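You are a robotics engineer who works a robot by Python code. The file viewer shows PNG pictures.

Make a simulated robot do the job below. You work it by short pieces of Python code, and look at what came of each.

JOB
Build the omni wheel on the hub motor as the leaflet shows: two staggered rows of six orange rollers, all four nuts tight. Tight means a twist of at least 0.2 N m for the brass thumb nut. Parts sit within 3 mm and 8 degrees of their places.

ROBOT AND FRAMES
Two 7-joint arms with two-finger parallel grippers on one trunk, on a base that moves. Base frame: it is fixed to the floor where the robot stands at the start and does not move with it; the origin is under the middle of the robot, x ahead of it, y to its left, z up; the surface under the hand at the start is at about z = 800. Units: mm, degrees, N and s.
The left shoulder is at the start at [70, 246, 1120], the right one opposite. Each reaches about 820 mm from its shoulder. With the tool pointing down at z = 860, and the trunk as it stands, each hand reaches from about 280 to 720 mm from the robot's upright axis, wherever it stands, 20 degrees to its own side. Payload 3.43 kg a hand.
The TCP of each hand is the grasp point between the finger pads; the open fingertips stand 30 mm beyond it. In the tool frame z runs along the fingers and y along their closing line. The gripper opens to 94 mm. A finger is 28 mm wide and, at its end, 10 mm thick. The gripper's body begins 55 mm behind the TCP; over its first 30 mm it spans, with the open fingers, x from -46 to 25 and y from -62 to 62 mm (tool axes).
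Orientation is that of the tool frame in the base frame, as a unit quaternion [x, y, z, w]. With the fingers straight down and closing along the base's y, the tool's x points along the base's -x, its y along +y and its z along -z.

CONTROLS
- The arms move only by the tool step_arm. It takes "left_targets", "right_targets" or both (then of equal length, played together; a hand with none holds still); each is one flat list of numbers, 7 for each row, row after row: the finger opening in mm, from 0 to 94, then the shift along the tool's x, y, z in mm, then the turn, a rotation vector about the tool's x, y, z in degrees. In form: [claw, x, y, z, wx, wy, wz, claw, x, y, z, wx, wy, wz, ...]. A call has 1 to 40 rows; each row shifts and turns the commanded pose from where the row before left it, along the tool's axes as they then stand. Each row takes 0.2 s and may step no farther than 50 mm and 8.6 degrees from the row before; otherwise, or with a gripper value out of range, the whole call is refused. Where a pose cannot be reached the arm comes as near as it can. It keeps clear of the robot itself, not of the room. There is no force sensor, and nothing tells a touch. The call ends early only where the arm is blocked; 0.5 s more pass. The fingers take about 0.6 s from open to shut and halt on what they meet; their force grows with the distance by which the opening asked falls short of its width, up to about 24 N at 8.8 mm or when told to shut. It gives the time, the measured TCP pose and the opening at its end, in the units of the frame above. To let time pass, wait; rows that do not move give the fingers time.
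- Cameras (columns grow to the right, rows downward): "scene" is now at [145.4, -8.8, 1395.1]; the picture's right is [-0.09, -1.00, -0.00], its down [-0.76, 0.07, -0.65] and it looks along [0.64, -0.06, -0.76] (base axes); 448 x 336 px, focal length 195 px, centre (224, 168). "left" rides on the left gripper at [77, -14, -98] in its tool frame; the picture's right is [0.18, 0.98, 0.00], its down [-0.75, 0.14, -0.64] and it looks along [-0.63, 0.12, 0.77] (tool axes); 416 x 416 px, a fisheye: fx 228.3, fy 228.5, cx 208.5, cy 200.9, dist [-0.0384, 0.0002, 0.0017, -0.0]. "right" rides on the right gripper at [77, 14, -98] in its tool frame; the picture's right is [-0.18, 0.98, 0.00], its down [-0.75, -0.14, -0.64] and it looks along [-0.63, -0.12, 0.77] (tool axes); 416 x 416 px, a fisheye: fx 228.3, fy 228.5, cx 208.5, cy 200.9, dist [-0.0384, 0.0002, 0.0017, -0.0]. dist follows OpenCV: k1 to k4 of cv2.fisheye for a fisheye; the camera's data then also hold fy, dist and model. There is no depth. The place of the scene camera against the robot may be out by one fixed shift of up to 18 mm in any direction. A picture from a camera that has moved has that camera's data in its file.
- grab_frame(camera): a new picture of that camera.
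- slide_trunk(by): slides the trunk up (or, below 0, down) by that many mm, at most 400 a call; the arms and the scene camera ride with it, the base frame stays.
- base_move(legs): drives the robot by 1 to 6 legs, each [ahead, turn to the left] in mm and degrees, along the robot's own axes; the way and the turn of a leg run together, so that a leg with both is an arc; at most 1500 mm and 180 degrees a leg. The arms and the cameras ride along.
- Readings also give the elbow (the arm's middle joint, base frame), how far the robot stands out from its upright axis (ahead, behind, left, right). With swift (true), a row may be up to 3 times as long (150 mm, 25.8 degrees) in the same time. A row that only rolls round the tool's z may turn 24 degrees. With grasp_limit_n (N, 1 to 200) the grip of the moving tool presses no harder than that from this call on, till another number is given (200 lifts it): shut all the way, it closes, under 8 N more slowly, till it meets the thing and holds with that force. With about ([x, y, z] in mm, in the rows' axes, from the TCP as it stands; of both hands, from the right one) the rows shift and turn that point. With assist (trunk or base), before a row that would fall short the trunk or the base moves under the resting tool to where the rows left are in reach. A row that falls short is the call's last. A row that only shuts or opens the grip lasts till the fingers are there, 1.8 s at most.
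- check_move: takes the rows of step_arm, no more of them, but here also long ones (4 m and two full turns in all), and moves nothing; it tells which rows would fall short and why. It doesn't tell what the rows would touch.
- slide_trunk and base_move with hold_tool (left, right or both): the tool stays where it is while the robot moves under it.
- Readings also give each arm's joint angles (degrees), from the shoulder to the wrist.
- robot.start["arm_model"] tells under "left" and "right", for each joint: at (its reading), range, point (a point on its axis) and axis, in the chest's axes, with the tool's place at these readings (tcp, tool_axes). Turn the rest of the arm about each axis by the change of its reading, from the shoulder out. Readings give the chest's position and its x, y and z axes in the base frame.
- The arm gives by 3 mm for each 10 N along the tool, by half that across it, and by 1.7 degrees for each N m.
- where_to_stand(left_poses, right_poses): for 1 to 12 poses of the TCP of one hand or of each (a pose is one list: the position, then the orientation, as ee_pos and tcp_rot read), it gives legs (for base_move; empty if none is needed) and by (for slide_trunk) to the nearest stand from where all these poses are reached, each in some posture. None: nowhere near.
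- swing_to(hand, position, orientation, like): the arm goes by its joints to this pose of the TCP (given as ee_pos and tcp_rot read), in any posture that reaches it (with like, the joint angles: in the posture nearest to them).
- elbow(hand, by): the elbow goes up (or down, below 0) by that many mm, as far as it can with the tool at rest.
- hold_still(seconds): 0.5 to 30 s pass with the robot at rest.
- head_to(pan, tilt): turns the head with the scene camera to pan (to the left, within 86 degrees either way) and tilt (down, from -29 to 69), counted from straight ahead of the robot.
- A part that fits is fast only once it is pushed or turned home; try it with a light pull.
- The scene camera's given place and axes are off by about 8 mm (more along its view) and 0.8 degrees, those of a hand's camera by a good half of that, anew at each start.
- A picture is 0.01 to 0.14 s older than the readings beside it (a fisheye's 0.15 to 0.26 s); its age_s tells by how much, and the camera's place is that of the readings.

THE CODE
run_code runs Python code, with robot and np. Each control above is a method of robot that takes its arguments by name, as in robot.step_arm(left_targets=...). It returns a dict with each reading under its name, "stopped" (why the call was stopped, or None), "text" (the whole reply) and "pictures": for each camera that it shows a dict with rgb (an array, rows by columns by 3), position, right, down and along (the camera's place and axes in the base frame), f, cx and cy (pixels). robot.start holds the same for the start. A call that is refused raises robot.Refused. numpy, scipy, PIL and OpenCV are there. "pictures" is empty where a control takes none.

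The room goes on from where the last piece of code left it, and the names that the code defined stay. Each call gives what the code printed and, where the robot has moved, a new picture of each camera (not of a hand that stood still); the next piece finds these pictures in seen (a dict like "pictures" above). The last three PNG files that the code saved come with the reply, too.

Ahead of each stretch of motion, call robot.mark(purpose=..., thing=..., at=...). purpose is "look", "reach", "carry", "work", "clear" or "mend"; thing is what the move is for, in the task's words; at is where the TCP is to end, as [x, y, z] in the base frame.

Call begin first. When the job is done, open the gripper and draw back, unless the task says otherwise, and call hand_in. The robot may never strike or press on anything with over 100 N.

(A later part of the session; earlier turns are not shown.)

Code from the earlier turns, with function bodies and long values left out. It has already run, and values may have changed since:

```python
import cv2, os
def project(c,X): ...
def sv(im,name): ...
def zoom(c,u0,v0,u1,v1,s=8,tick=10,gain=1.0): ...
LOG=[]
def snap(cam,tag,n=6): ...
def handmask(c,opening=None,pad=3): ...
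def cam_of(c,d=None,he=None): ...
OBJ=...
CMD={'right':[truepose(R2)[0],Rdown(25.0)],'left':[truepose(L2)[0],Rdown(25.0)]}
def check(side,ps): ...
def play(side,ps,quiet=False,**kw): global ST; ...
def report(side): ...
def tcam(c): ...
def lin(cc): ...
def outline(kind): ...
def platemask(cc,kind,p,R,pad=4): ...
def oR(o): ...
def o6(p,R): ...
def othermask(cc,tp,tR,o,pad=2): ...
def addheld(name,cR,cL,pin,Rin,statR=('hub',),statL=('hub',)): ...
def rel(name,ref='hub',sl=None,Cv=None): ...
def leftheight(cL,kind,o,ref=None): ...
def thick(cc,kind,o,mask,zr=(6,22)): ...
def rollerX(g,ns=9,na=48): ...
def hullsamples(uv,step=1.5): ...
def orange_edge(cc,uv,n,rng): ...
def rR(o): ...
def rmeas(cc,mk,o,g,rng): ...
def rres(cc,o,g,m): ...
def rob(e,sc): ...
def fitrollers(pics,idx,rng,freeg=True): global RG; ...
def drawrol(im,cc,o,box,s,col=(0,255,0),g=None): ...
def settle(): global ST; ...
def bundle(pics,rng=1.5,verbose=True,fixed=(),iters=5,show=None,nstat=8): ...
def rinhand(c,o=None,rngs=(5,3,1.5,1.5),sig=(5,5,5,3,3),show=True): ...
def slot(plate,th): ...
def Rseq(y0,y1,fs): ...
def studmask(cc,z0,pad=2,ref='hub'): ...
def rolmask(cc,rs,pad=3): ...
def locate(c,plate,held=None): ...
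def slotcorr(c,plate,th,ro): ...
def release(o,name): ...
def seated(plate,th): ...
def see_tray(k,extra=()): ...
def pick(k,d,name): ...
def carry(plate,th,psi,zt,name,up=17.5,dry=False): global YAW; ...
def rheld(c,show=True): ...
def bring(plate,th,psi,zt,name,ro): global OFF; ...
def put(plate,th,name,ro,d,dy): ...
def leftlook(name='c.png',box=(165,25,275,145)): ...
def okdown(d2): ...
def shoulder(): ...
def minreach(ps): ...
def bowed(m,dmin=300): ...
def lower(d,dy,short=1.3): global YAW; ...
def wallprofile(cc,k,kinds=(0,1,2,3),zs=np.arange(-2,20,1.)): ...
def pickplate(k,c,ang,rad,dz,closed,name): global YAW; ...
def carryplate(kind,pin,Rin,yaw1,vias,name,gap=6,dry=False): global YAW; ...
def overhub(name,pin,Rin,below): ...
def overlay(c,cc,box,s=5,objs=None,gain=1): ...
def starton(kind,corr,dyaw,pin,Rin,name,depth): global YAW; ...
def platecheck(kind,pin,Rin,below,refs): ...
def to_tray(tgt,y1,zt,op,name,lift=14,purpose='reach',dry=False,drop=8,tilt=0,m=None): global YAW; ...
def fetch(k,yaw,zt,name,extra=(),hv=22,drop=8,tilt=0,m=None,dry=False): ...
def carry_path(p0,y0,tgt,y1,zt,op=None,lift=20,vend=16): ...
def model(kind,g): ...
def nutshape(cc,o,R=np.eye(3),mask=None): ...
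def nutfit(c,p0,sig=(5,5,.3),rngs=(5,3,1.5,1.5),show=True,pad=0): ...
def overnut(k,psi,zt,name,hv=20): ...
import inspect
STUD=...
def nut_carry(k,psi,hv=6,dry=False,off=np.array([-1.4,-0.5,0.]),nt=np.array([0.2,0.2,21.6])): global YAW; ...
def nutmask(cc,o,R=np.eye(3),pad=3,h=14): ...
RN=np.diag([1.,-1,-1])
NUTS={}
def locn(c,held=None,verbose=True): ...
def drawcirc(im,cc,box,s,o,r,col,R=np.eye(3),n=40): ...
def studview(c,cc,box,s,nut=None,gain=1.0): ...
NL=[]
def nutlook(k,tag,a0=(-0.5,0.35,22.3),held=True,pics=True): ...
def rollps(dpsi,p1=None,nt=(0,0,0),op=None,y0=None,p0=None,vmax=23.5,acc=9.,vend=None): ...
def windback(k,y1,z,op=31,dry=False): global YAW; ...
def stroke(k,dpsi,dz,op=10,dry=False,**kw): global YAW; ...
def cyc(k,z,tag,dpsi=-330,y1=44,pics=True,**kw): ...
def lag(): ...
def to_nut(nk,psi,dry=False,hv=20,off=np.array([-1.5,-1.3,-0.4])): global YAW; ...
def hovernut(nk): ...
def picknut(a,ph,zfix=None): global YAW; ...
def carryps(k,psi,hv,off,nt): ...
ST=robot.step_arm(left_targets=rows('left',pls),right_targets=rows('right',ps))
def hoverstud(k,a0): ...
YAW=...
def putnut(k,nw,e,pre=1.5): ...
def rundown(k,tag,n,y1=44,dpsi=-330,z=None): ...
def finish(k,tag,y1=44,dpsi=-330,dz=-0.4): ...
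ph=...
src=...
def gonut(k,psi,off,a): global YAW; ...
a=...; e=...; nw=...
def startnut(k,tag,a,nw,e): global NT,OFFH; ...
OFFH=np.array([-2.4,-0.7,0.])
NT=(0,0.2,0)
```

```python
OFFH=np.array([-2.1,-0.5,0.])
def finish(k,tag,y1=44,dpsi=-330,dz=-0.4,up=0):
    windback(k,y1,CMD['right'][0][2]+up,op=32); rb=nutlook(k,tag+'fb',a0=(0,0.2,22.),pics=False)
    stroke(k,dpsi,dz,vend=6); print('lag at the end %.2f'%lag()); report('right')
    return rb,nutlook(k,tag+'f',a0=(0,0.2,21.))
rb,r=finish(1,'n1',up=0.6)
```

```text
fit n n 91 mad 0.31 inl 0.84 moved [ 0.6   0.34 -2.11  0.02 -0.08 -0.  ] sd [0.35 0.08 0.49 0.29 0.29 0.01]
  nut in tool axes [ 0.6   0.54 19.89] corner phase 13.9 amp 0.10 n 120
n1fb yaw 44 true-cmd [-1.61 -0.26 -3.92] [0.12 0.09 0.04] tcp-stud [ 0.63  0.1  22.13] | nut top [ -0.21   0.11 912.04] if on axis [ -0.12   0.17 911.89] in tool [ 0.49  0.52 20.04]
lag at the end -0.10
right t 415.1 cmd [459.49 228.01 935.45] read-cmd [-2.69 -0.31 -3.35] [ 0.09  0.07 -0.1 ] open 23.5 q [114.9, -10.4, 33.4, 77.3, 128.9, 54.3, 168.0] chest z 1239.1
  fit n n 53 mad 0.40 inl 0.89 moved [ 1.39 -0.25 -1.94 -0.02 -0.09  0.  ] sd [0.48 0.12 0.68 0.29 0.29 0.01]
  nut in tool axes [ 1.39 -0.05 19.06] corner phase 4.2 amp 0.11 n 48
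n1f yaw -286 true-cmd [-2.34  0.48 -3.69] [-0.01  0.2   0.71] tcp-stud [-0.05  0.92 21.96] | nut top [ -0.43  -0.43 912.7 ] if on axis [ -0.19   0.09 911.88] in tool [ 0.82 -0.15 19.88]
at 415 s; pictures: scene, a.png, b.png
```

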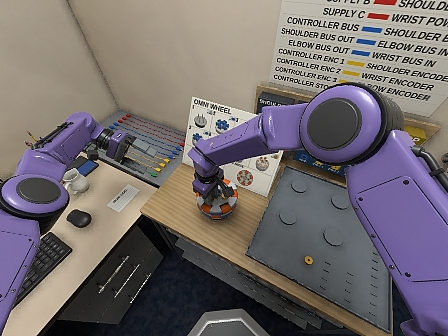

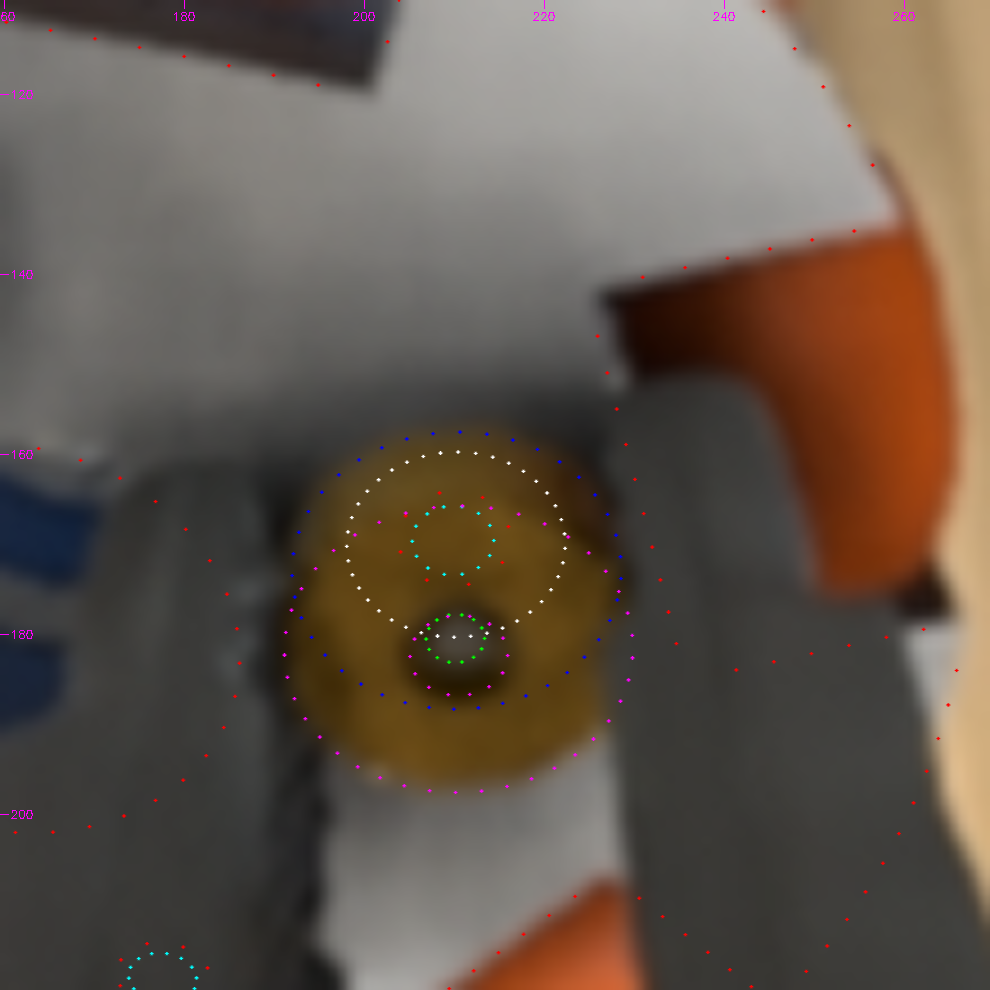

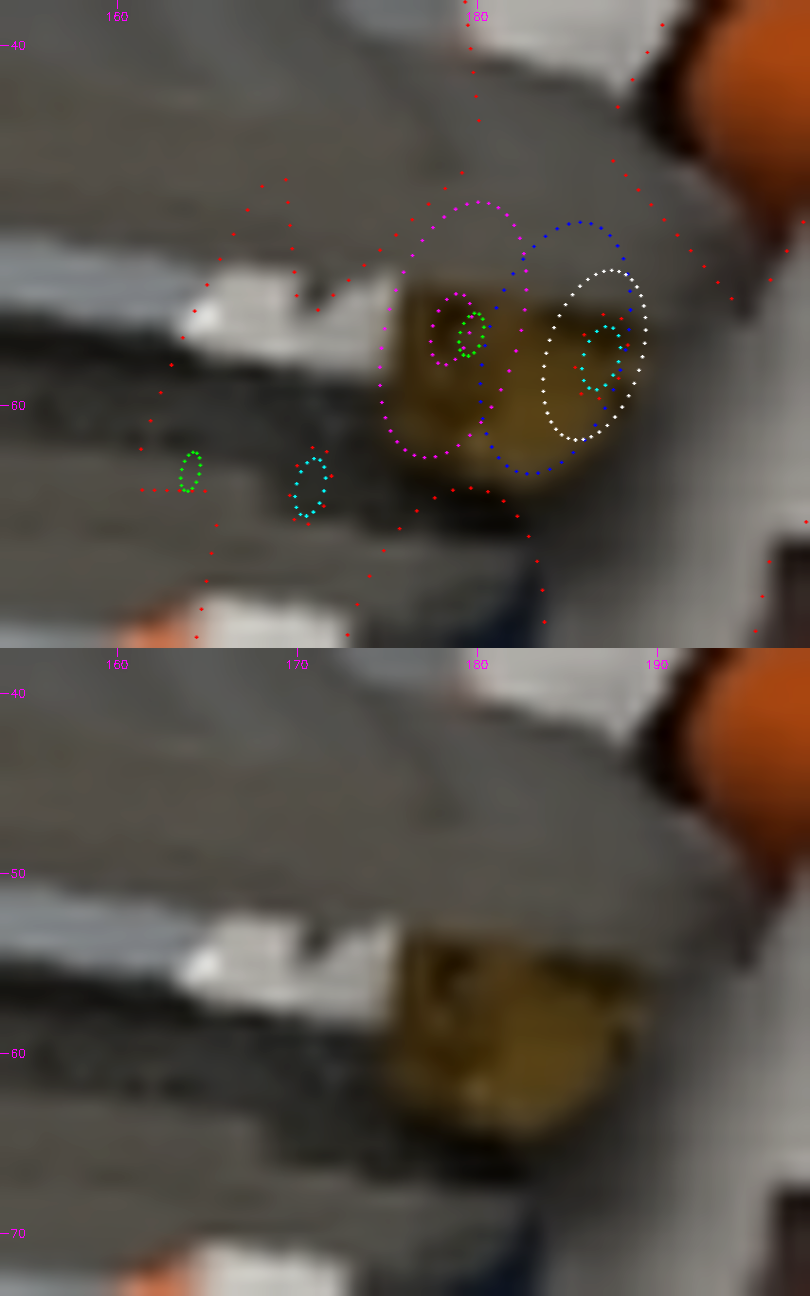

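```python
release(33,'brass thumb nut'); settle(); r=nutlook(1,'n1free',a0=(0.6,0.1,20.),pics=True)
print('phase before',rb['ph'],'after',r['ph'])
def phase2(x):
    c=x['c']; A,rr=nutshape(tcam(c),x['a'],RN,handmask(c,pad=0)); M=np.stack([np.cos(12*A),np.sin(12*A),A*0+1]+[f(k*A) for k in (1,2,3,4) for f in (np.cos,np.sin)],1)
    w=np.ones(len(A))
    for it in range(6):
        s=np.linalg.lstsq(M*w[:,None],rr*w,rcond=None)[0]; e=rr-M@s; w=1/np.sqrt(1+(e/0.15)**2)
    return round(np.degrees(np.arctan2(s[1],s[0]))/12,1),round(np.hypot(*s[:2]),2)
for x in NL:
    if x['c']['open']>28: print(x['tag'],x['yaw'],phase2(x),round(x['na'][2],2))
```

```text
fit n n 91 mad 0.32 inl 0.91 moved [ 0.95  0.87 -0.45 -0.01 -0.14  0.  ] sd [0.34 0.08 0.48 0.29 0.28 0.01]
  nut in tool axes [ 1.55  0.97 19.55] corner phase 8.5 amp 0.13 n 120
n1free yaw -286 true-cmd [-1.67 -0.12 -2.75] [0.06 0.2  0.23] tcp-stud [ 0.63  0.32 22.9 ] | nut top [ -0.8   -0.89 913.16] if on axis [ -0.33   0.15 911.5 ] in tool [ 0.43  0.79 21.2 ]
phase before 13.940316691421222 after 8.545159642394875
n0b1 59 (np.float64(-13.9), np.float64(0.14)) 915.08
n0b2 44 (np.float64(-13.8), np.float64(0.13)) 914.29
n0s4b 44 (np.float64(-14.4), np.float64(0.11)) 913.39
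n0s5b 44 (np.float64(15.0), np.float64(0.11)) 912.33
n0b6 -196 (np.float64(-12.1), np.float64(0.16)) 911.96
n0free -281 (np.float64(-0.7), np.float64(0.06)) 912.05
n2rb0 44 (np.float64(-14.7), np.float64(0.18)) 914.72
n2rb1 44 (np.float64(14.8), np.float64(0.13)) 913.84
n2rb2 44 (np.float64(15.0), np.float64(0.11)) 912.95
n2fb 44 (np.float64(-14.4), np.float64(0.13)) 911.82
n2free -286 (np.float64(-0.8), np.float64(0.13)) 911.97
n1rb0 44 (np.float64(-13.6), np.float64(0.14)) 914.51
n1rb1 44 (np.float64(14.9), np.float64(0.06)) 913.68
n1rb2 44 (np.float64(-12.8), np.float64(0.06)) 912.85
n1fb 44 (np.float64(14.7), np.float64(0.07)) 911.89
n1free -286 (np.float64(9.8), np.float64(0.15)) 911.5
at 416 s; pictures: scene, right, a.png, b.png
```

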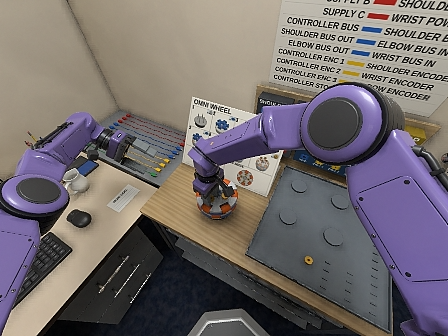

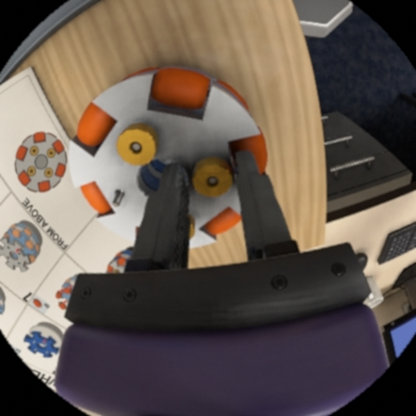

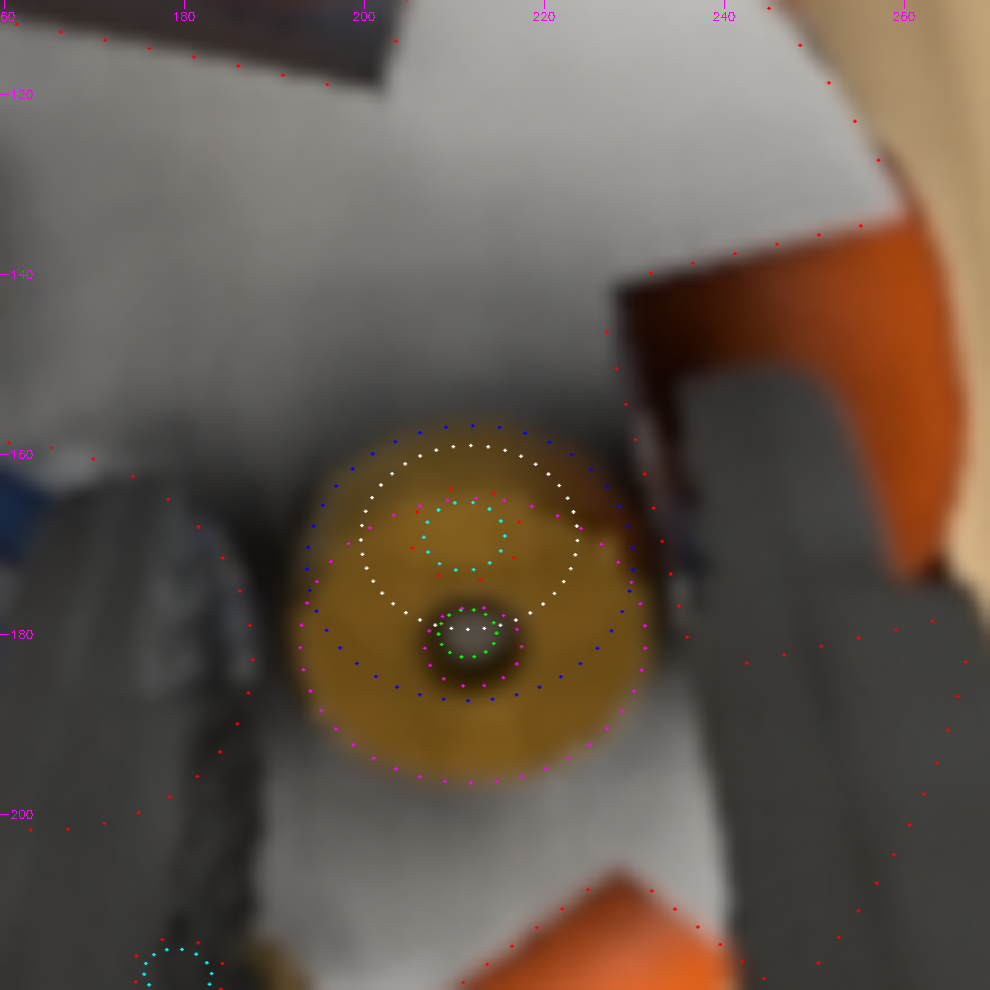

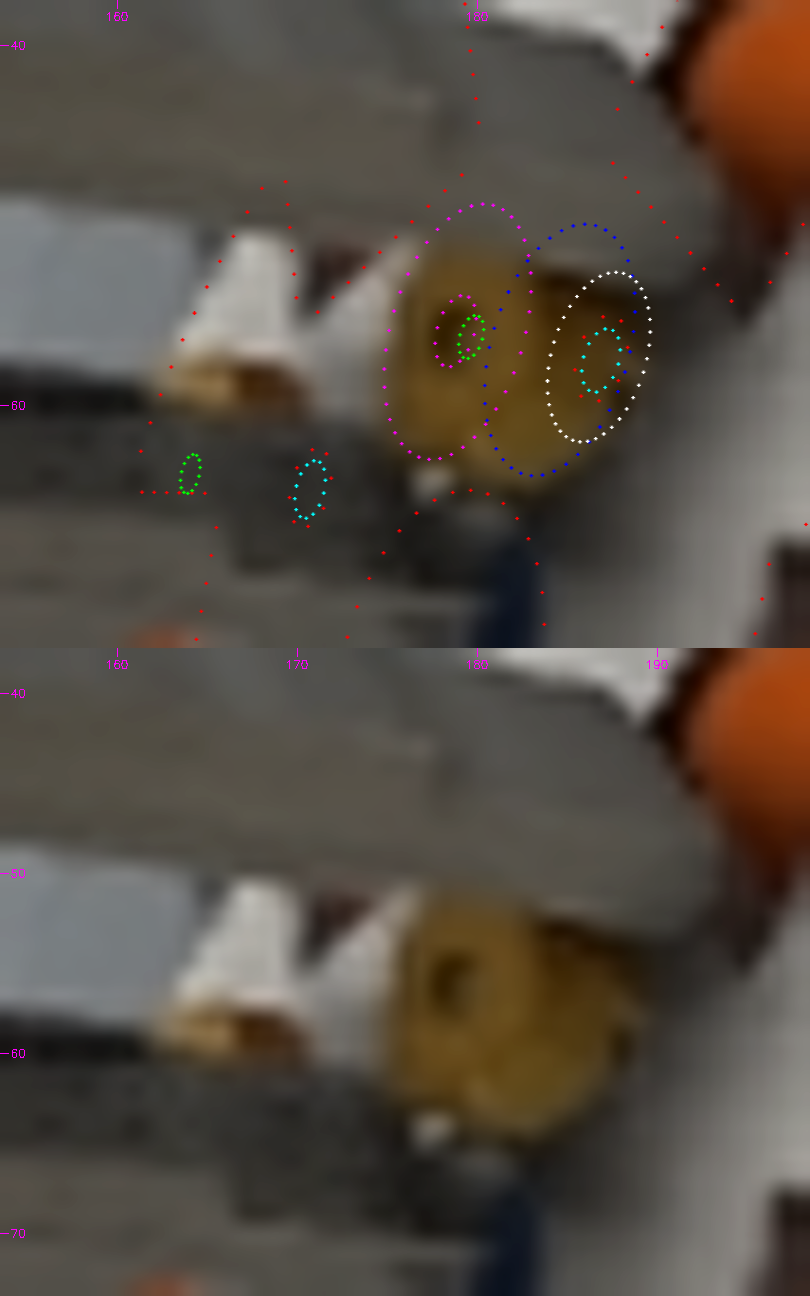

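```python
OFFH=np.array([-1.8,-0.2,0.])
windback(1,-231.5,CMD['right'][0][2]+0.6,op=33); settle(); rb=nutlook(1,'n1pb',a0=(0.4,0.2,21.),pics=False); print(phase2(rb))
stroke(1,-43,0,acc=8); print('lag at the end %.2f'%lag()); report('right')
release(34,'brass thumb nut'); settle(); r=nutlook(1,'n1free2',a0=(0.6,0.1,21.),pics=False); print(phase2(r))
```

```text
fit n n 90 mad 0.64 inl 0.60 moved [ 1.16  0.6  -1.45  0.01 -0.16 -0.  ] sd [0.44 0.1  0.59 0.29 0.29 0.01]
  nut in tool axes [ 1.56  0.8  19.55] corner phase -12.8 amp 0.13 n 119
n1pb yaw -232 true-cmd [-1.85  0.44 -3.22] [-0.18  0.2   0.11] tcp-stud [ 0.11  0.76 23.03] | nut top [  0.39  -1.02 913.28] if on axis [ -0.15  -0.09 911.72] in tool [ 0.5   0.63 21.12]
(np.float64(-14.0), np.float64(0.16))
lag at the end 0.37
right t 420.3 cmd [459.19 227.75 936.05] read-cmd [-1.29  0.55 -2.55] [-0.08  0.08  0.37] open 23.8 q [113.8, -8.8, 35.5, 77.3, 124.6, 55.6, 157.7] chest z 1239.9
  fit n n 91 mad 0.37 inl 0.86 moved [ 1.04  0.28 -1.52  0.09 -0.14  0.  ] sd [0.37 0.08 0.51 0.29 0.29 0.01]
  nut in tool axes [ 1.64  0.38 19.48] corner phase -4.1 amp 0.12 n 120
n1free2 yaw -274 true-cmd [-2.02  0.65 -3.61] [-0.04  0.08  0.1 ] tcp-stud [-0.02  0.84 22.64] | nut top [ -0.55  -0.78 912.96] if on axis [ -0.34   0.08 911.68] in tool [ 0.76  0.24 20.76]
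(np.float64(-2.4), np.float64(0.09))
at 421 s; pictures: scene, right
```

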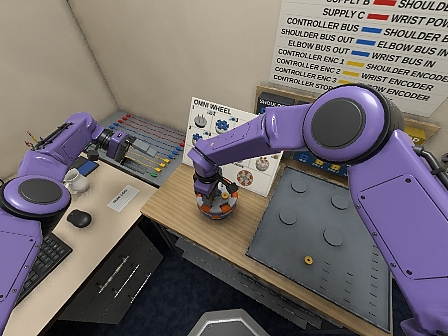

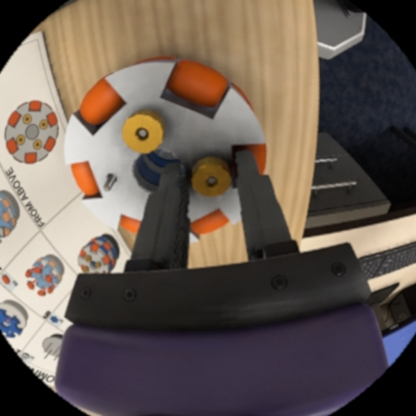

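```python
NUTS[1]=np.r_[STUD[1][:2],911.9]
if to_nut('n3',-125.6,off=np.array([-2.2,-1.0,-2.5])): a,ph=hovernut('n3')
```

```text
right t 427.8 cmd [ 404.35 -128.1   865.13] read-cmd [-1.05 -0.1  -2.13] [ 0.05 -0.1  -0.4 ] open 34.7 q [127.7, 32.6, 1.5, 132.7, 59.8, 25.9, 53.6] chest z 1240.2
  fit n n 88 mad 0.42 inl 0.72 moved [ 0.61  1.18 -0.94 -0.07 -0.17 -0.  ] sd [0.31 0.09 0.5  0.29 0.29 0.01]
  nut in tool axes [-0.85  0.57 40.83] corner phase 10.9 amp 0.03 n 120
prior true-cmd [-0.91 -0.25 -2.72] nut [ 403.46 -129.3   821.58] stored [ 402.15 -129.1   820.63   -2.64]
at 428 s; pictures: scene, right, a.png
```

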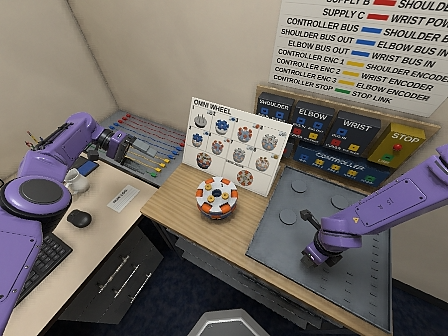

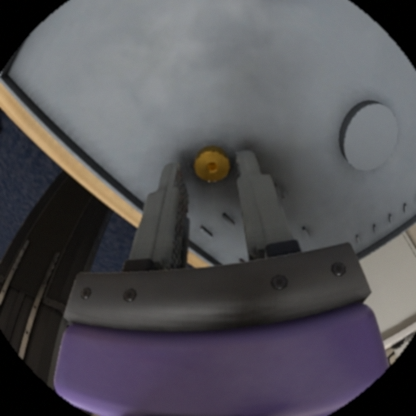

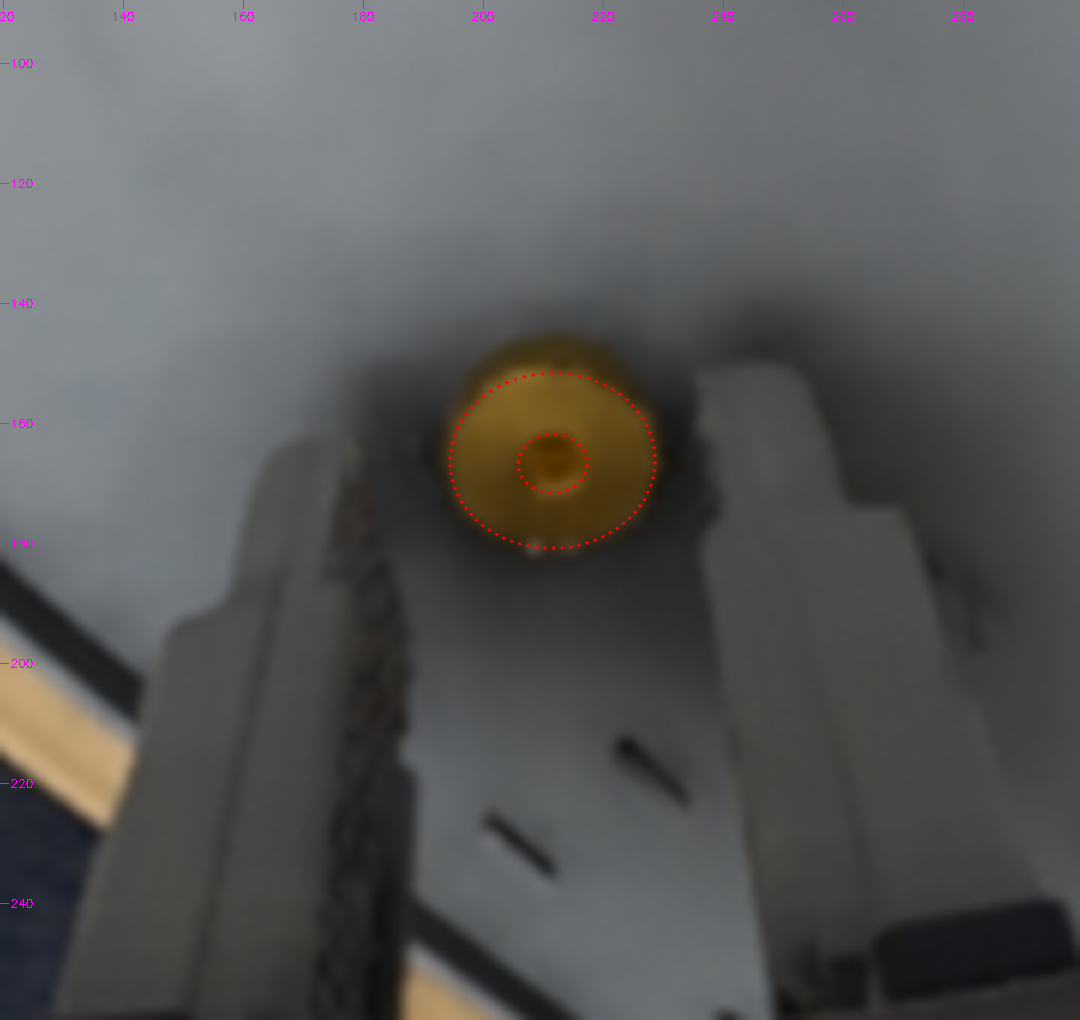

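```python
cs=[[x for x in LOG if x['tag']==t][-1] for t in ('overn0b','overn2','overn1','overn3')]
c3=snap('right','overn3x',n=20); cs[-1]=c3
ims=[zoom(c['f32'].clip(0,255).astype(np.uint8),188,138,236,188,9,0,1.8) for c in cs]
sv(np.hstack(ims),'a.png')
print([ (x['cam'],x['tag']) for x in LOG if x['cam']!='scene'][:200])
```

```text
[('right', 'start'), ('left', 'start'), ('right', 'up'), ('left', 'up'), ('right', 'turned'), ('left', 'turned'), ('right', 'overB1'), ('left', 'parked'), ('right', 'atB1'), ('right', 'holdB1'), ('right', 'B1mid'), ('left', 'B1mid'), ('right', 'B1over'), ('left', 'B1over'), ('right', 'B1in'), ('left', 'B1in'), ('right', 'B1down'), ('left', 'B1down'), ('right', 'rol0'), ('left', 'B1placed'), ('right', 'rol0'), ('right', 'rol0'), ('left', 'B1placed'), ('right', 'holdr0'), ('right', 'r0hov'), ('left', 'r0hov'), ('right', 'r0down'), ('left', 'r0down'), ('right', 'overr1'), ('left', 'r0placed'), ('right', 'holdr1'), ('right', 'r1hov'), ('right', 'r1hov'), ('right', 'r1down'), ('right', 'overr2'), ('right', 'holdr2'), ('left', 'look'), ('right', 'hov'), ('right', 'down'), ('right', 'overr3'), ('right', 'holdr3'), ('left', 'look'), ('right', 'hov'), ('right', 'down'), ('right', 'overr4'), ('right', 'holdr4'), ('left', 'look'), ('right', 'hov'), ('right', 'down'), ('right', 'overr5'), ('right', 'holdr5'), ('left', 'look'), ('right', 'hov'), ('right', 'down'), ('right', 'overW2'), ('left', 'look'), ('right', 'holdW2'), ('right', 'Wov1'), ('left', 'Wov1'), ('right', 'in'), ('left', 'in'), ('right', 'low'), ('left', 'low'), ('right', 'low'), ('left', 'low'), ('right', 'overB2'), ('right', 'holdB2'), ('left', 'W1placed'), ('right', 'Bov2'), ('left', 'Bov2'), ('right', 'in'), ('left', 'in'), ('right', 'low'), ('left', 'low'), ('right', 'overr6'), ('right',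 'holdr6'), ('left', 'B2placed'), ('right', 'hov'), ('right', 'down'), ('right', 'overr7'), ('right', 'holdr7'), ('left', 'look'), ('right', 'hov'), ('right', 'down'), ('right', 'overr8'), ('right', 'holdr8'), ('left', 'look'), ('right', 'hov'), ('right', 'down'), ('right', 'overr9'), ('right', 'holdr9'), ('left', 'look'), ('right', 'hov'), ('right', 'down'), ('right', 'overr10'), ('right', 'holdr10'), ('left', 'look'), ('right', 'hov'), ('right', 'down'), ('right', 'overr11'), ('right', 'holdr11'), ('left', 'look'), ('right', 'hov'), ('right', 'down'), ('right', 'overW1'), ('left', 'look'), ('right', 'holdW1'), ('right', 'Wov2'), ('left', 'Wov2'), ('right', 'in'), ('left', 'in'), ('right', 'low'), ('left', 'low'), ('right', 'overn0'), ('left', 'W2placed'), ('right', 'n0lost'), ('left', 'n0lost'), ('left', 'n0'), ('right', 'overn0b'), ('right', 'n0grip'), ('right', 'n0hov'), ('left', 'n0hov'), ('right', 'n0on'), ('left', 'n0on'), ('right', 'n0on2'), ('left', 'n0on2'), ('right', 'n0on3'), ('left', 'n0on3'), ('right', 'n0s1'), ('left', 'n0s1'), ('right', 'n0b1'), ('left', 'n0b1'), ('right', 'n0s2'), ('left', 'n0s2'), ('right', 'n0b2'), ('left', 'n0b2'), ('right', 'n0s3'), ('left', 'n0s3'), ('right', 'n0s4b'), ('left', 'n0s4b'), ('right', 'n0s4'), ('left', 'n0s4'), ('right', 'n0s5b'), ('left', 'n0s5b'), ('right', 'n0s5'), ('left', 'n0s5'), ('right', 'n0s5c'), ('left', 'n0s5c'), ('right', 'n0b6'), ('left', 'n0b6'), ('right', 'n0s6a'), ('left', 'n0s6a'), ('right', 'n0s6b'), ('left', 'n0s6b'), ('right', 'n0s6c'), ('left', 'n0s6c'), ('right', 'n0push'), ('left', 'n0push'), ('right', 'n0free'), ('left', 'n0free'), ('right', 'overn2'), ('right', 'grip'), ('right', 'hov0'), ('right', 'hov0'), ('right', 'n2on'), ('left', 'n2on'), ('right', 'n2s1'), ('left', 'n2s1'), ('right', 'n2rb0'),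 ('left', 'n2rb0'), ('right', 'n2rb1'), ('left', 'n2rb1'), ('right', 'n2rb2'), ('left', 'n2rb2'), ('right', 'n2re'), ('left', 'n2re'), ('right', 'n2fb'), ('left', 'n2fb'), ('right', 'n2f'), ('left', 'n2f'), ('right', 'n2free'), ('left', 'n2free'), ('right', 'overn1'), ('right', 'grip'), ('right', 'hov1'), ('right', 'n1on'), ('left', 'n1on'), ('right', 'n1s1'), ('left', 'n1s1'), ('right', 'n1rb0'), ('left', 'n1rb0'), ('right', 'n1rb1'), ('left', 'n1rb1'), ('right', 'n1rb2'), ('left', 'n1rb2'), ('right', 'n1re'), ('left', 'n1re'), ('right', 'n1fb'), ('left', 'n1fb'), ('right', 'n1f')]
at 428 s; pictures: a.png
```

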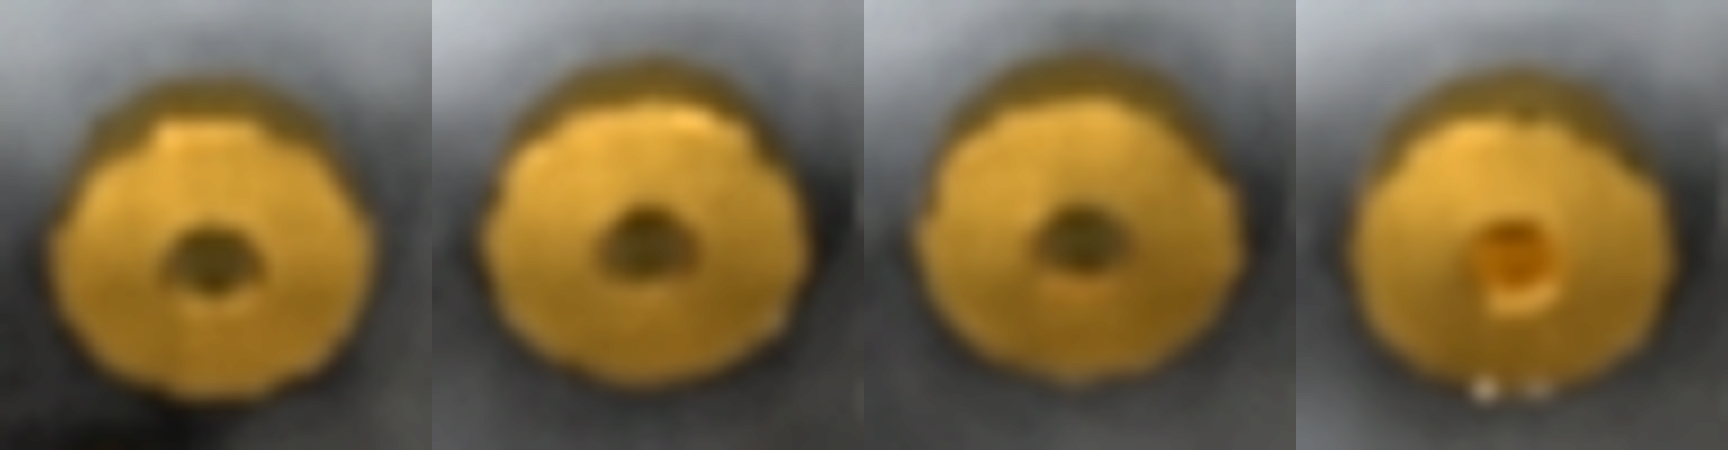

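```python
N0=np.array([380.24,-7.73,820.63]); out=[]
for i,c in enumerate(LOG):
    if c['cam']!='right' or 'cmd' not in c and 'pr' not in c: continue
    try: cc=cam_of(c)
    except Exception as ex: continue
    mk=handmask(c,pad=0); X=OBJ['n3'][:3]; v=X-cc['position']; d=np.linalg.norm(v)
    if v@cc['along']<0.3*d: continue
    u=project(cc,X)
    if not (20<u[0]<396 and 20<u[1]<396) or mk[int(u[1]),int(u[0])]: continue
    out.append((round(d),i,c['tag'],round(np.degrees(np.arccos(-v[2]/d)))))
out.sort(); print(out[:30])
def nutview(c,X,s=7,w=22):
    cc=cam_of(c); v=X-[0,0,6]-cc['position']; v/=np.linalg.norm(v); r_=np.cross(v,[0,0,1.]); r_/=np.linalg.norm(r_); dn=np.cross(v,r_)
    g=(np.arange(2*w*s)+.5)/s-w; U,V=np.meshgrid(g,g); P=X-[0,0,6]+U[...,None]*r_+V[...,None]*dn
    uv=project(cc,P.reshape(-1,3)).reshape(U.shape+(2,)).astype(np.float32)
    im=cv2.remap(c['f32'] if 'f32' in c else c['rgb'].astype(np.float32),uv[...,0],uv[...,1],cv2.INTER_CUBIC)
    return np.clip(im*1.5,0,255).astype(np.uint8)
sel=[o for o in out if o[2] not in ('overn3','overn3x')][:12]; rowsI=[]
for k in ('n3','n2','n1'):
    ims=[]
    for o in sel[:6]:
        im=nutview(LOG[o[1]],OBJ[k][:3]); cv2.putText(im,'%s %s %d'%(k,o[2],o[3]),(3,14),0,0.5,(255,255,255),1); ims.append(im)
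    rowsI.append(np.hstack(ims))
sv(np.vstack(rowsI),'a.png'); rowsI=[]
for k in ('n3','n2','n1'):
    ims=[]
    for o in sel[6:]:
        im=nutview(LOG[o[1]],OBJ[k][:3]); cv2.putText(im,'%s %s %d'%(k,o[2],o[3]),(3,14),0,0.5,(255,255,255),1); ims.append(im)
    rowsI.append(np.hstack(ims))
sv(np.vstack(rowsI),'b.png')
```

```text
[(150, 27, 'holdr0', 32), (159, 213, 'overn3', 31), (159, 214, 'overn3x', 31), (167, 189, 'grip', 46), (169, 22, 'rol0', 27), (169, 24, 'rol0', 27), (169, 25, 'rol0', 27), (173, 167, 'grip', 47), (179, 34, 'holdr1', 45), (181, 39, 'holdr2', 46), (186, 166, 'overn2', 44), (198, 38, 'overr2', 41), (207, 44, 'holdr3', 52), (217, 43, 'overr3', 49), (280, 79, 'holdr6', 63), (290, 78, 'overr6', 59), (320, 83, 'overr7', 62), (326, 110, 'holdW1', 68), (328, 14, 'B1mid', 43), (414, 42, 'down', 67), (420, 76, 'low', 65), (421, 41, 'hov', 65), (430, 63, 'in', 60), (432, 0, 'start', 26), (434, 61, 'Wov1', 59), (435, 74, 'in', 61), (440, 72, 'Bov2', 59), (454, 126, 'n0hov', 60), (527, 6, 'turned', 15), (541, 3, 'up', 20)]
at 428 s; pictures: a.png, b.png
```

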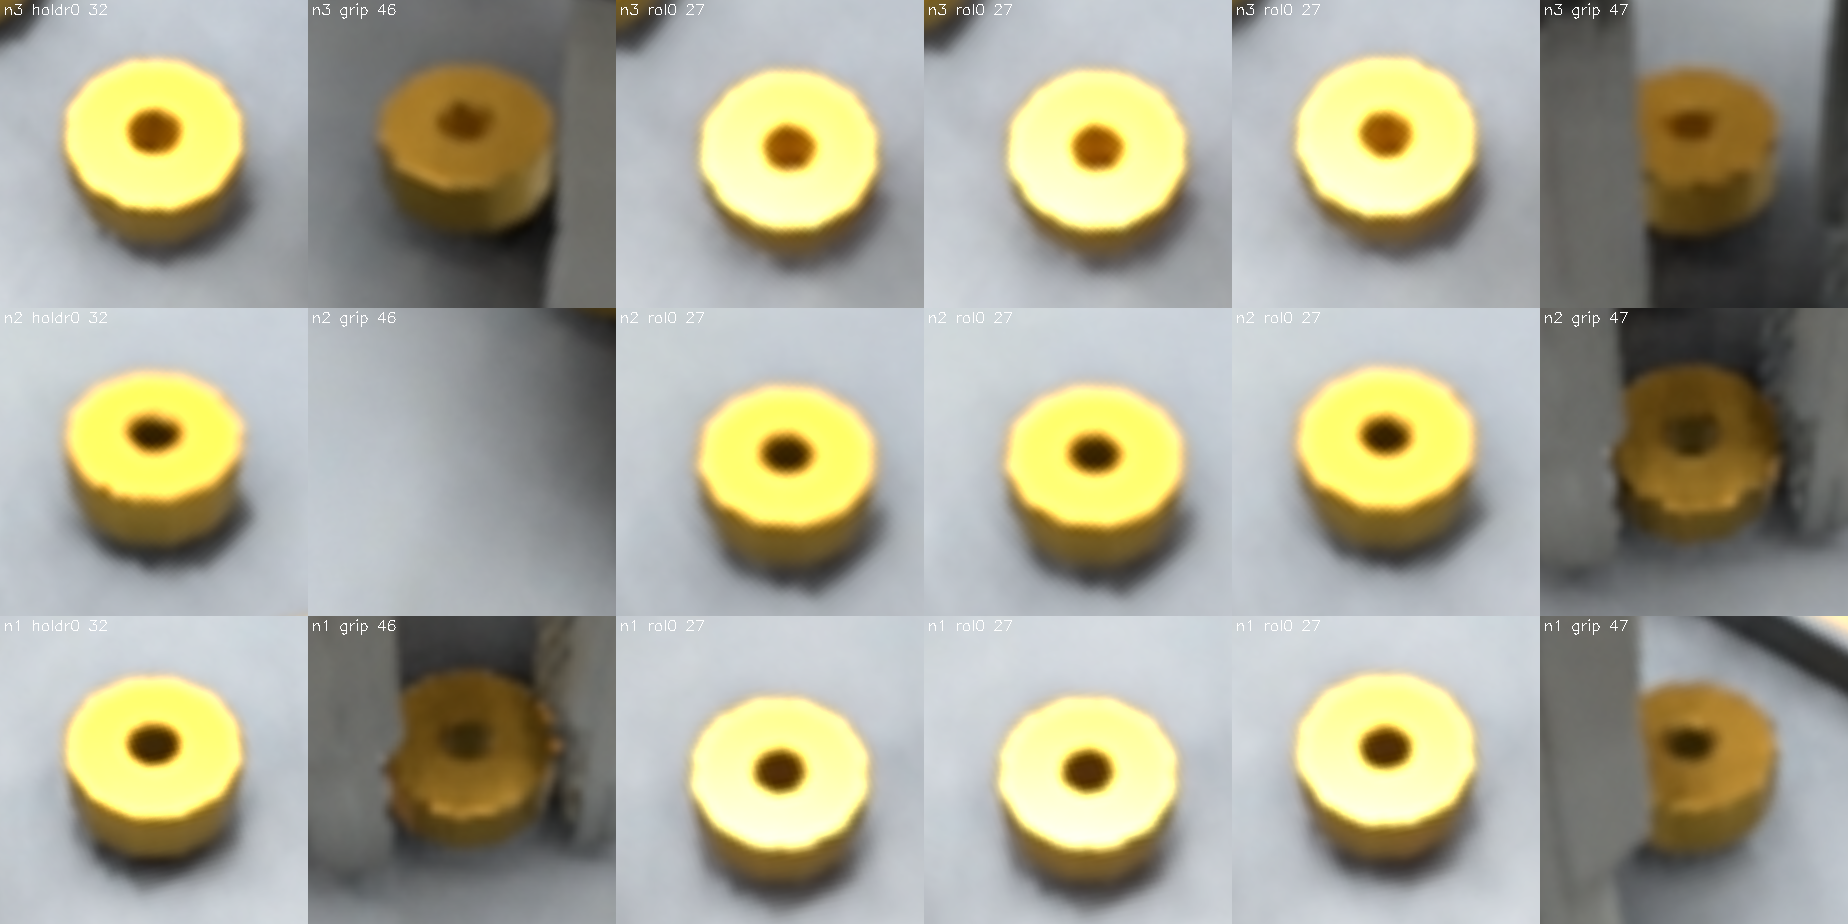

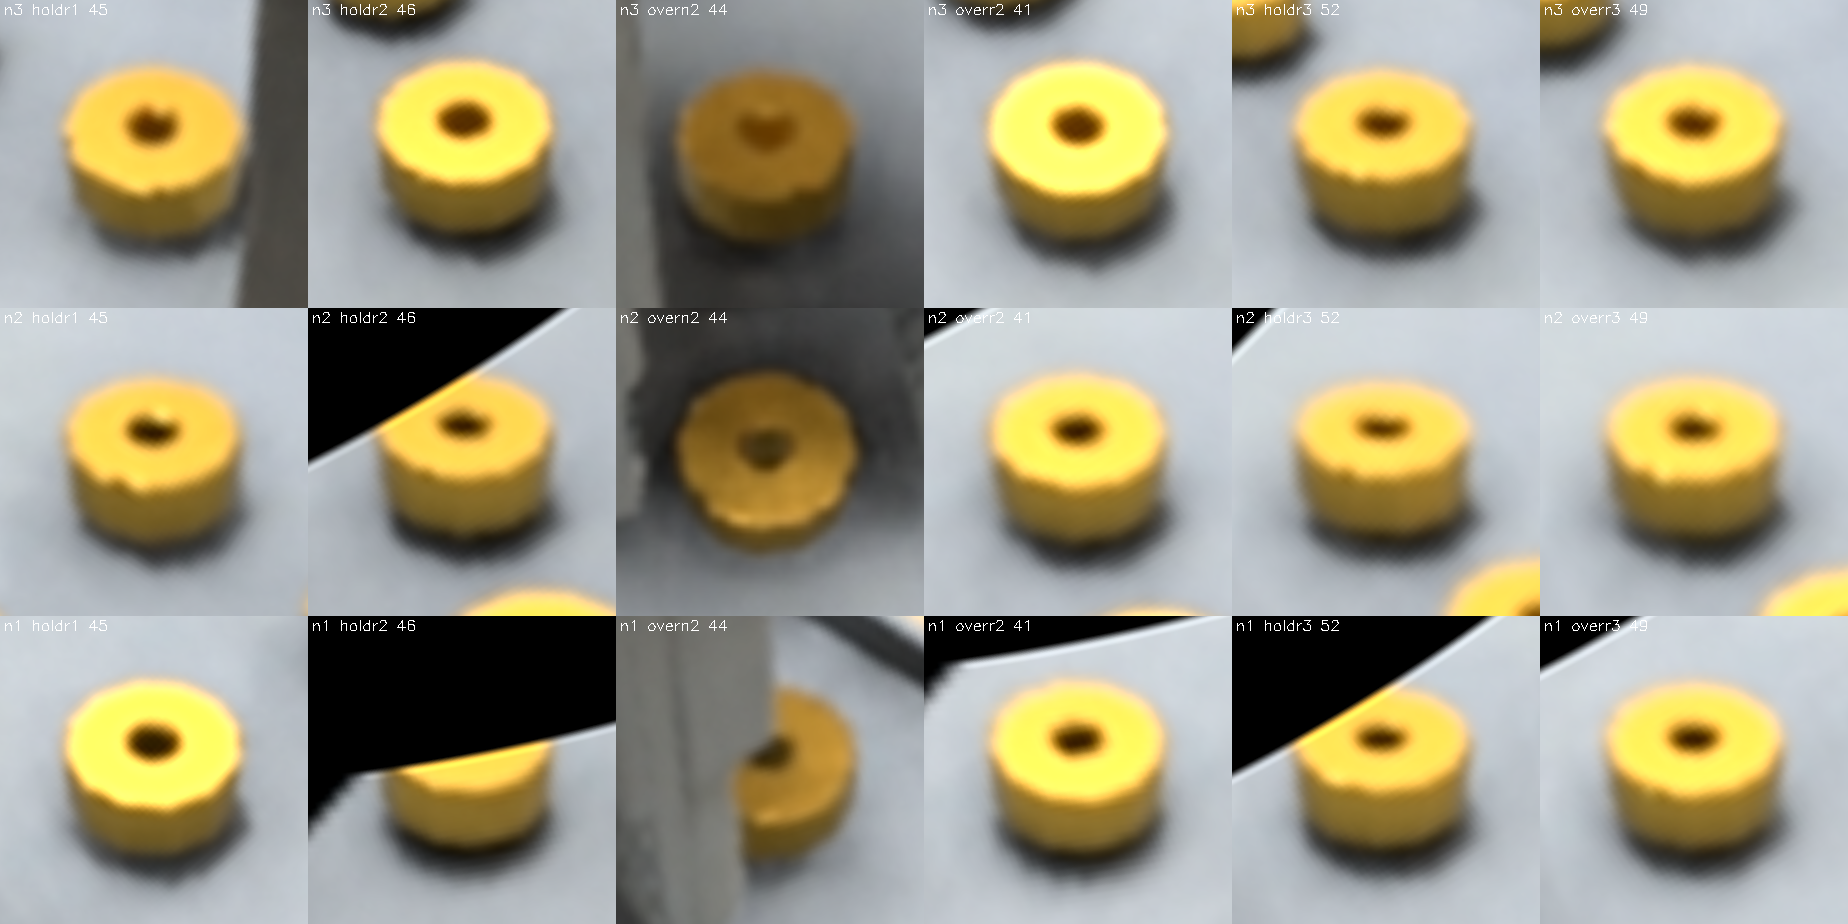

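```python
a=picknut(a,15.,41.4); LEFTN=[]
if 22.5<ST['right_opening']<24.5 and np.hypot(*a[:2])<1.5 and gonut(3,44,[-1.7,0.0,-3.0],a*[0.5,1,1]):
    a,nw,e=hoverstud(3,[0.0,0.3,22.1])
    cs=[[x for x in LOG if x['tag']==t][-1] for t in ('n0hov','hov0','hov1','hov3')]
    sv(np.hstack([zoom(c,186,150,236,200,9,0,1.8) for c in cs]),'b.png')
```

```text
right t 429.5 cmd [ 403.91 -129.27  845.73] read-cmd [-1.81  0.37 -3.13] [ 0.05 -0.1  -0.4 ] open 23.2 q [122.7, 34.6, 3.3, 130.2, 54.5, 27.5, 56.2] chest z 1240.2
  fit n n 58 mad 0.83 inl 0.57 moved [ 0.64 -0.63 -0.65 -0.   -0.27  0.  ] sd [0.32 0.13 0.45 0.3  0.29 0.01]
  nut in tool axes [ 0.64 -0.43 21.35] corner phase 14.0 amp 0.16 n 59
right t 436.5 cmd [529.54 214.52 953.65] read-cmd [-0.74 -0.92 -4.05] [-0.19  0.17 -0.31] open 23.2 q [105.4, 1.7, 45.4, 66.8, 107.2, 69.7, -169.7] chest z 1240.0
  fit n n 61 mad 0.59 inl 0.69 moved [-0.61 -0.44  0.03 -0.    0.05  0.  ] sd [0.22 0.12 0.29 0.3  0.29 0.01]
  nut in tool axes [-0.61 -0.14 22.13] corner phase -7.6 amp 0.17 n 58
true-cmd (array([-1.66,  0.67, -3.19]), array([-0.14,  0.2 ,  0.21])) nut top [528.34 215.47 928.33] off axis [0.4  1.45]
at 436 s; pictures: scene, right, a.png, b.png
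```

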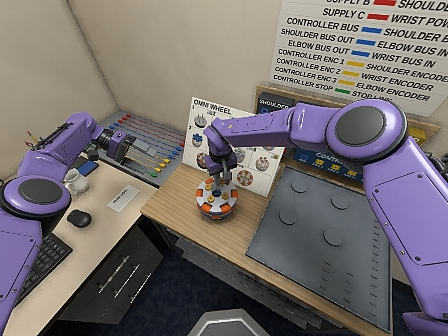

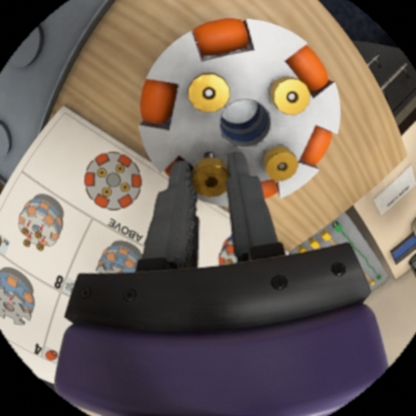

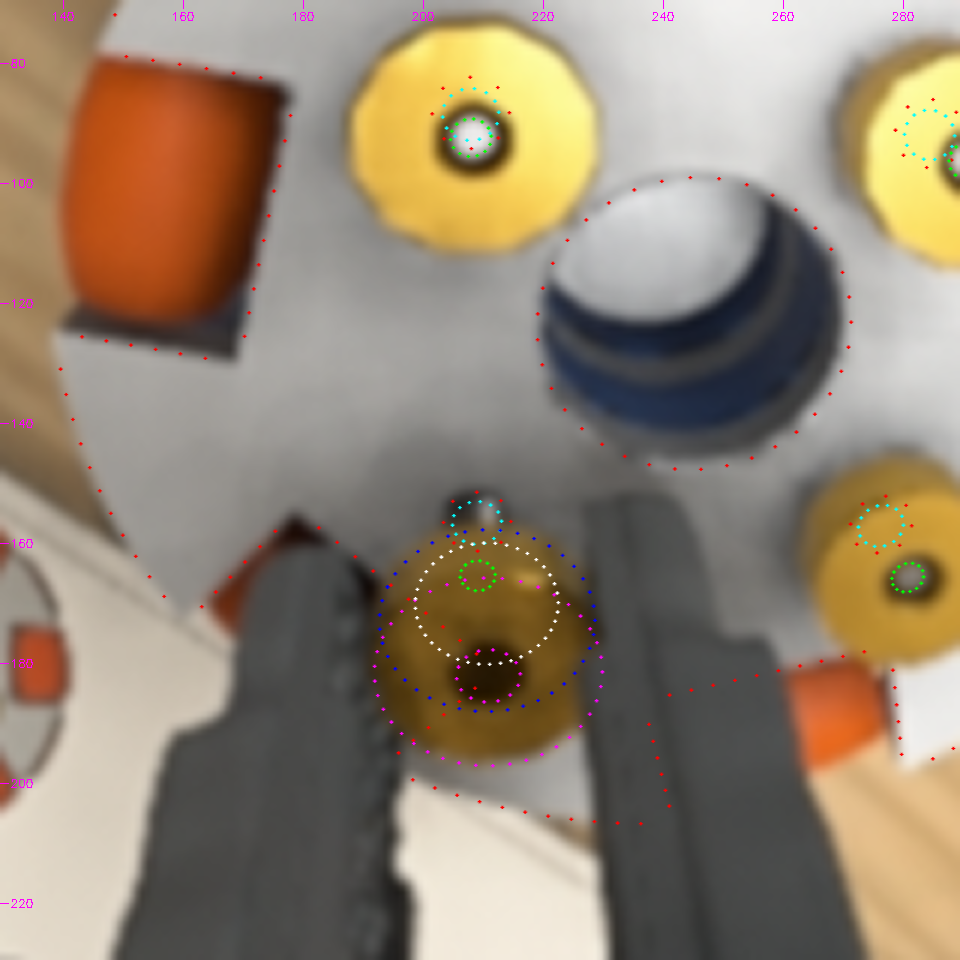

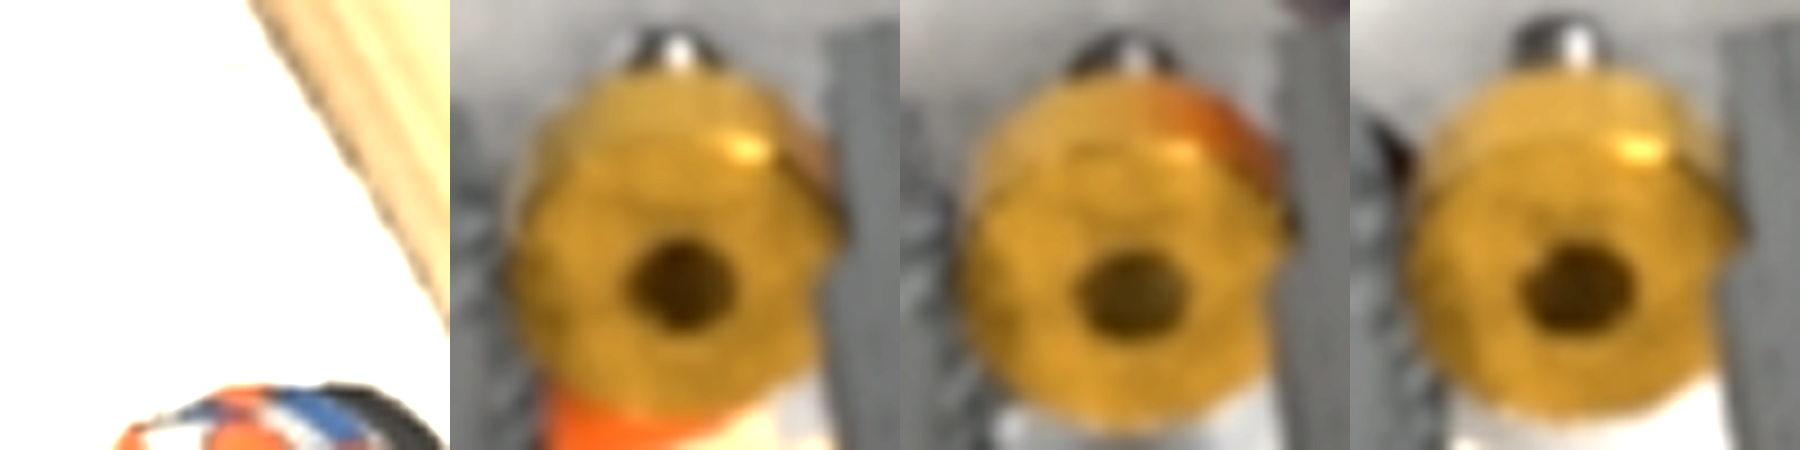

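```python
a=np.array([-0.5,0.05,22.1]); e=np.array([0.2,1.5,0])
r=startnut(3,'n3',a,nw,e)
```

```text
right t 438.3 cmd [529.34 213.02 940.01] read-cmd [ 0.36  0.38 -2.21] [-0.19  0.17 -0.31] open 23.2 q [103.9, 1.5, 45.2, 66.1, 106.8, 68.7, -169.3] chest z 1240.0
  fit n n 57 mad 0.41 inl 0.79 moved [-0.51 -0.3   0.44 -0.02  0.03 -0.  ] sd [0.54 0.13 0.75 0.29 0.29 0.01]
  nut in tool axes [-1.01 -0.25 22.54] corner phase -11.7 amp 0.28 n 52
n3on yaw 44 true-cmd [-1.49  1.23 -2.2 ] [-0.16  0.19  0.24] tcp-stud [-0.06  0.26 28.01] | nut top [  0.77   0.71 915.27] if on axis [ -0.09   0.12 916.77] in tool [ 0.02 -0.08 21.04]
nut top 915.7103256243525
OFFH [-1.58  0.55  0.  ]
right t 442.2 cmd [529.57 213.01 939.71] read-cmd [-0.97  0.69 -3.11] [-0.09 -0.07 -0.1 ] open 23.2 q [112.0, -10.2, 25.5, 66.2, 138.1, 58.4, 152.2] chest z 1240.3
  fit n n 50 mad 0.29 inl 0.88 moved [-0.4  -0.21  0.42  0.03  0.    0.  ] sd [0.57 0.13 0.78 0.29 0.29 0.01]
  nut in tool axes [-0.9  -0.16 22.52] corner phase -8.4 amp 0.11 n 41
n3s1 yaw -286 true-cmd [-1.86  1.58 -3.36] [-0.03 -0.03  0.93] tcp-stud [-0.2   0.59 26.55] | nut top [  0.2    1.41 913.83] if on axis [ -0.37   0.17 915.8 ] in tool [ 0.45  0.06 20.55]
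went down 1.459505585010902
at 442 s; pictures: scene, right, a.png, b.png
```

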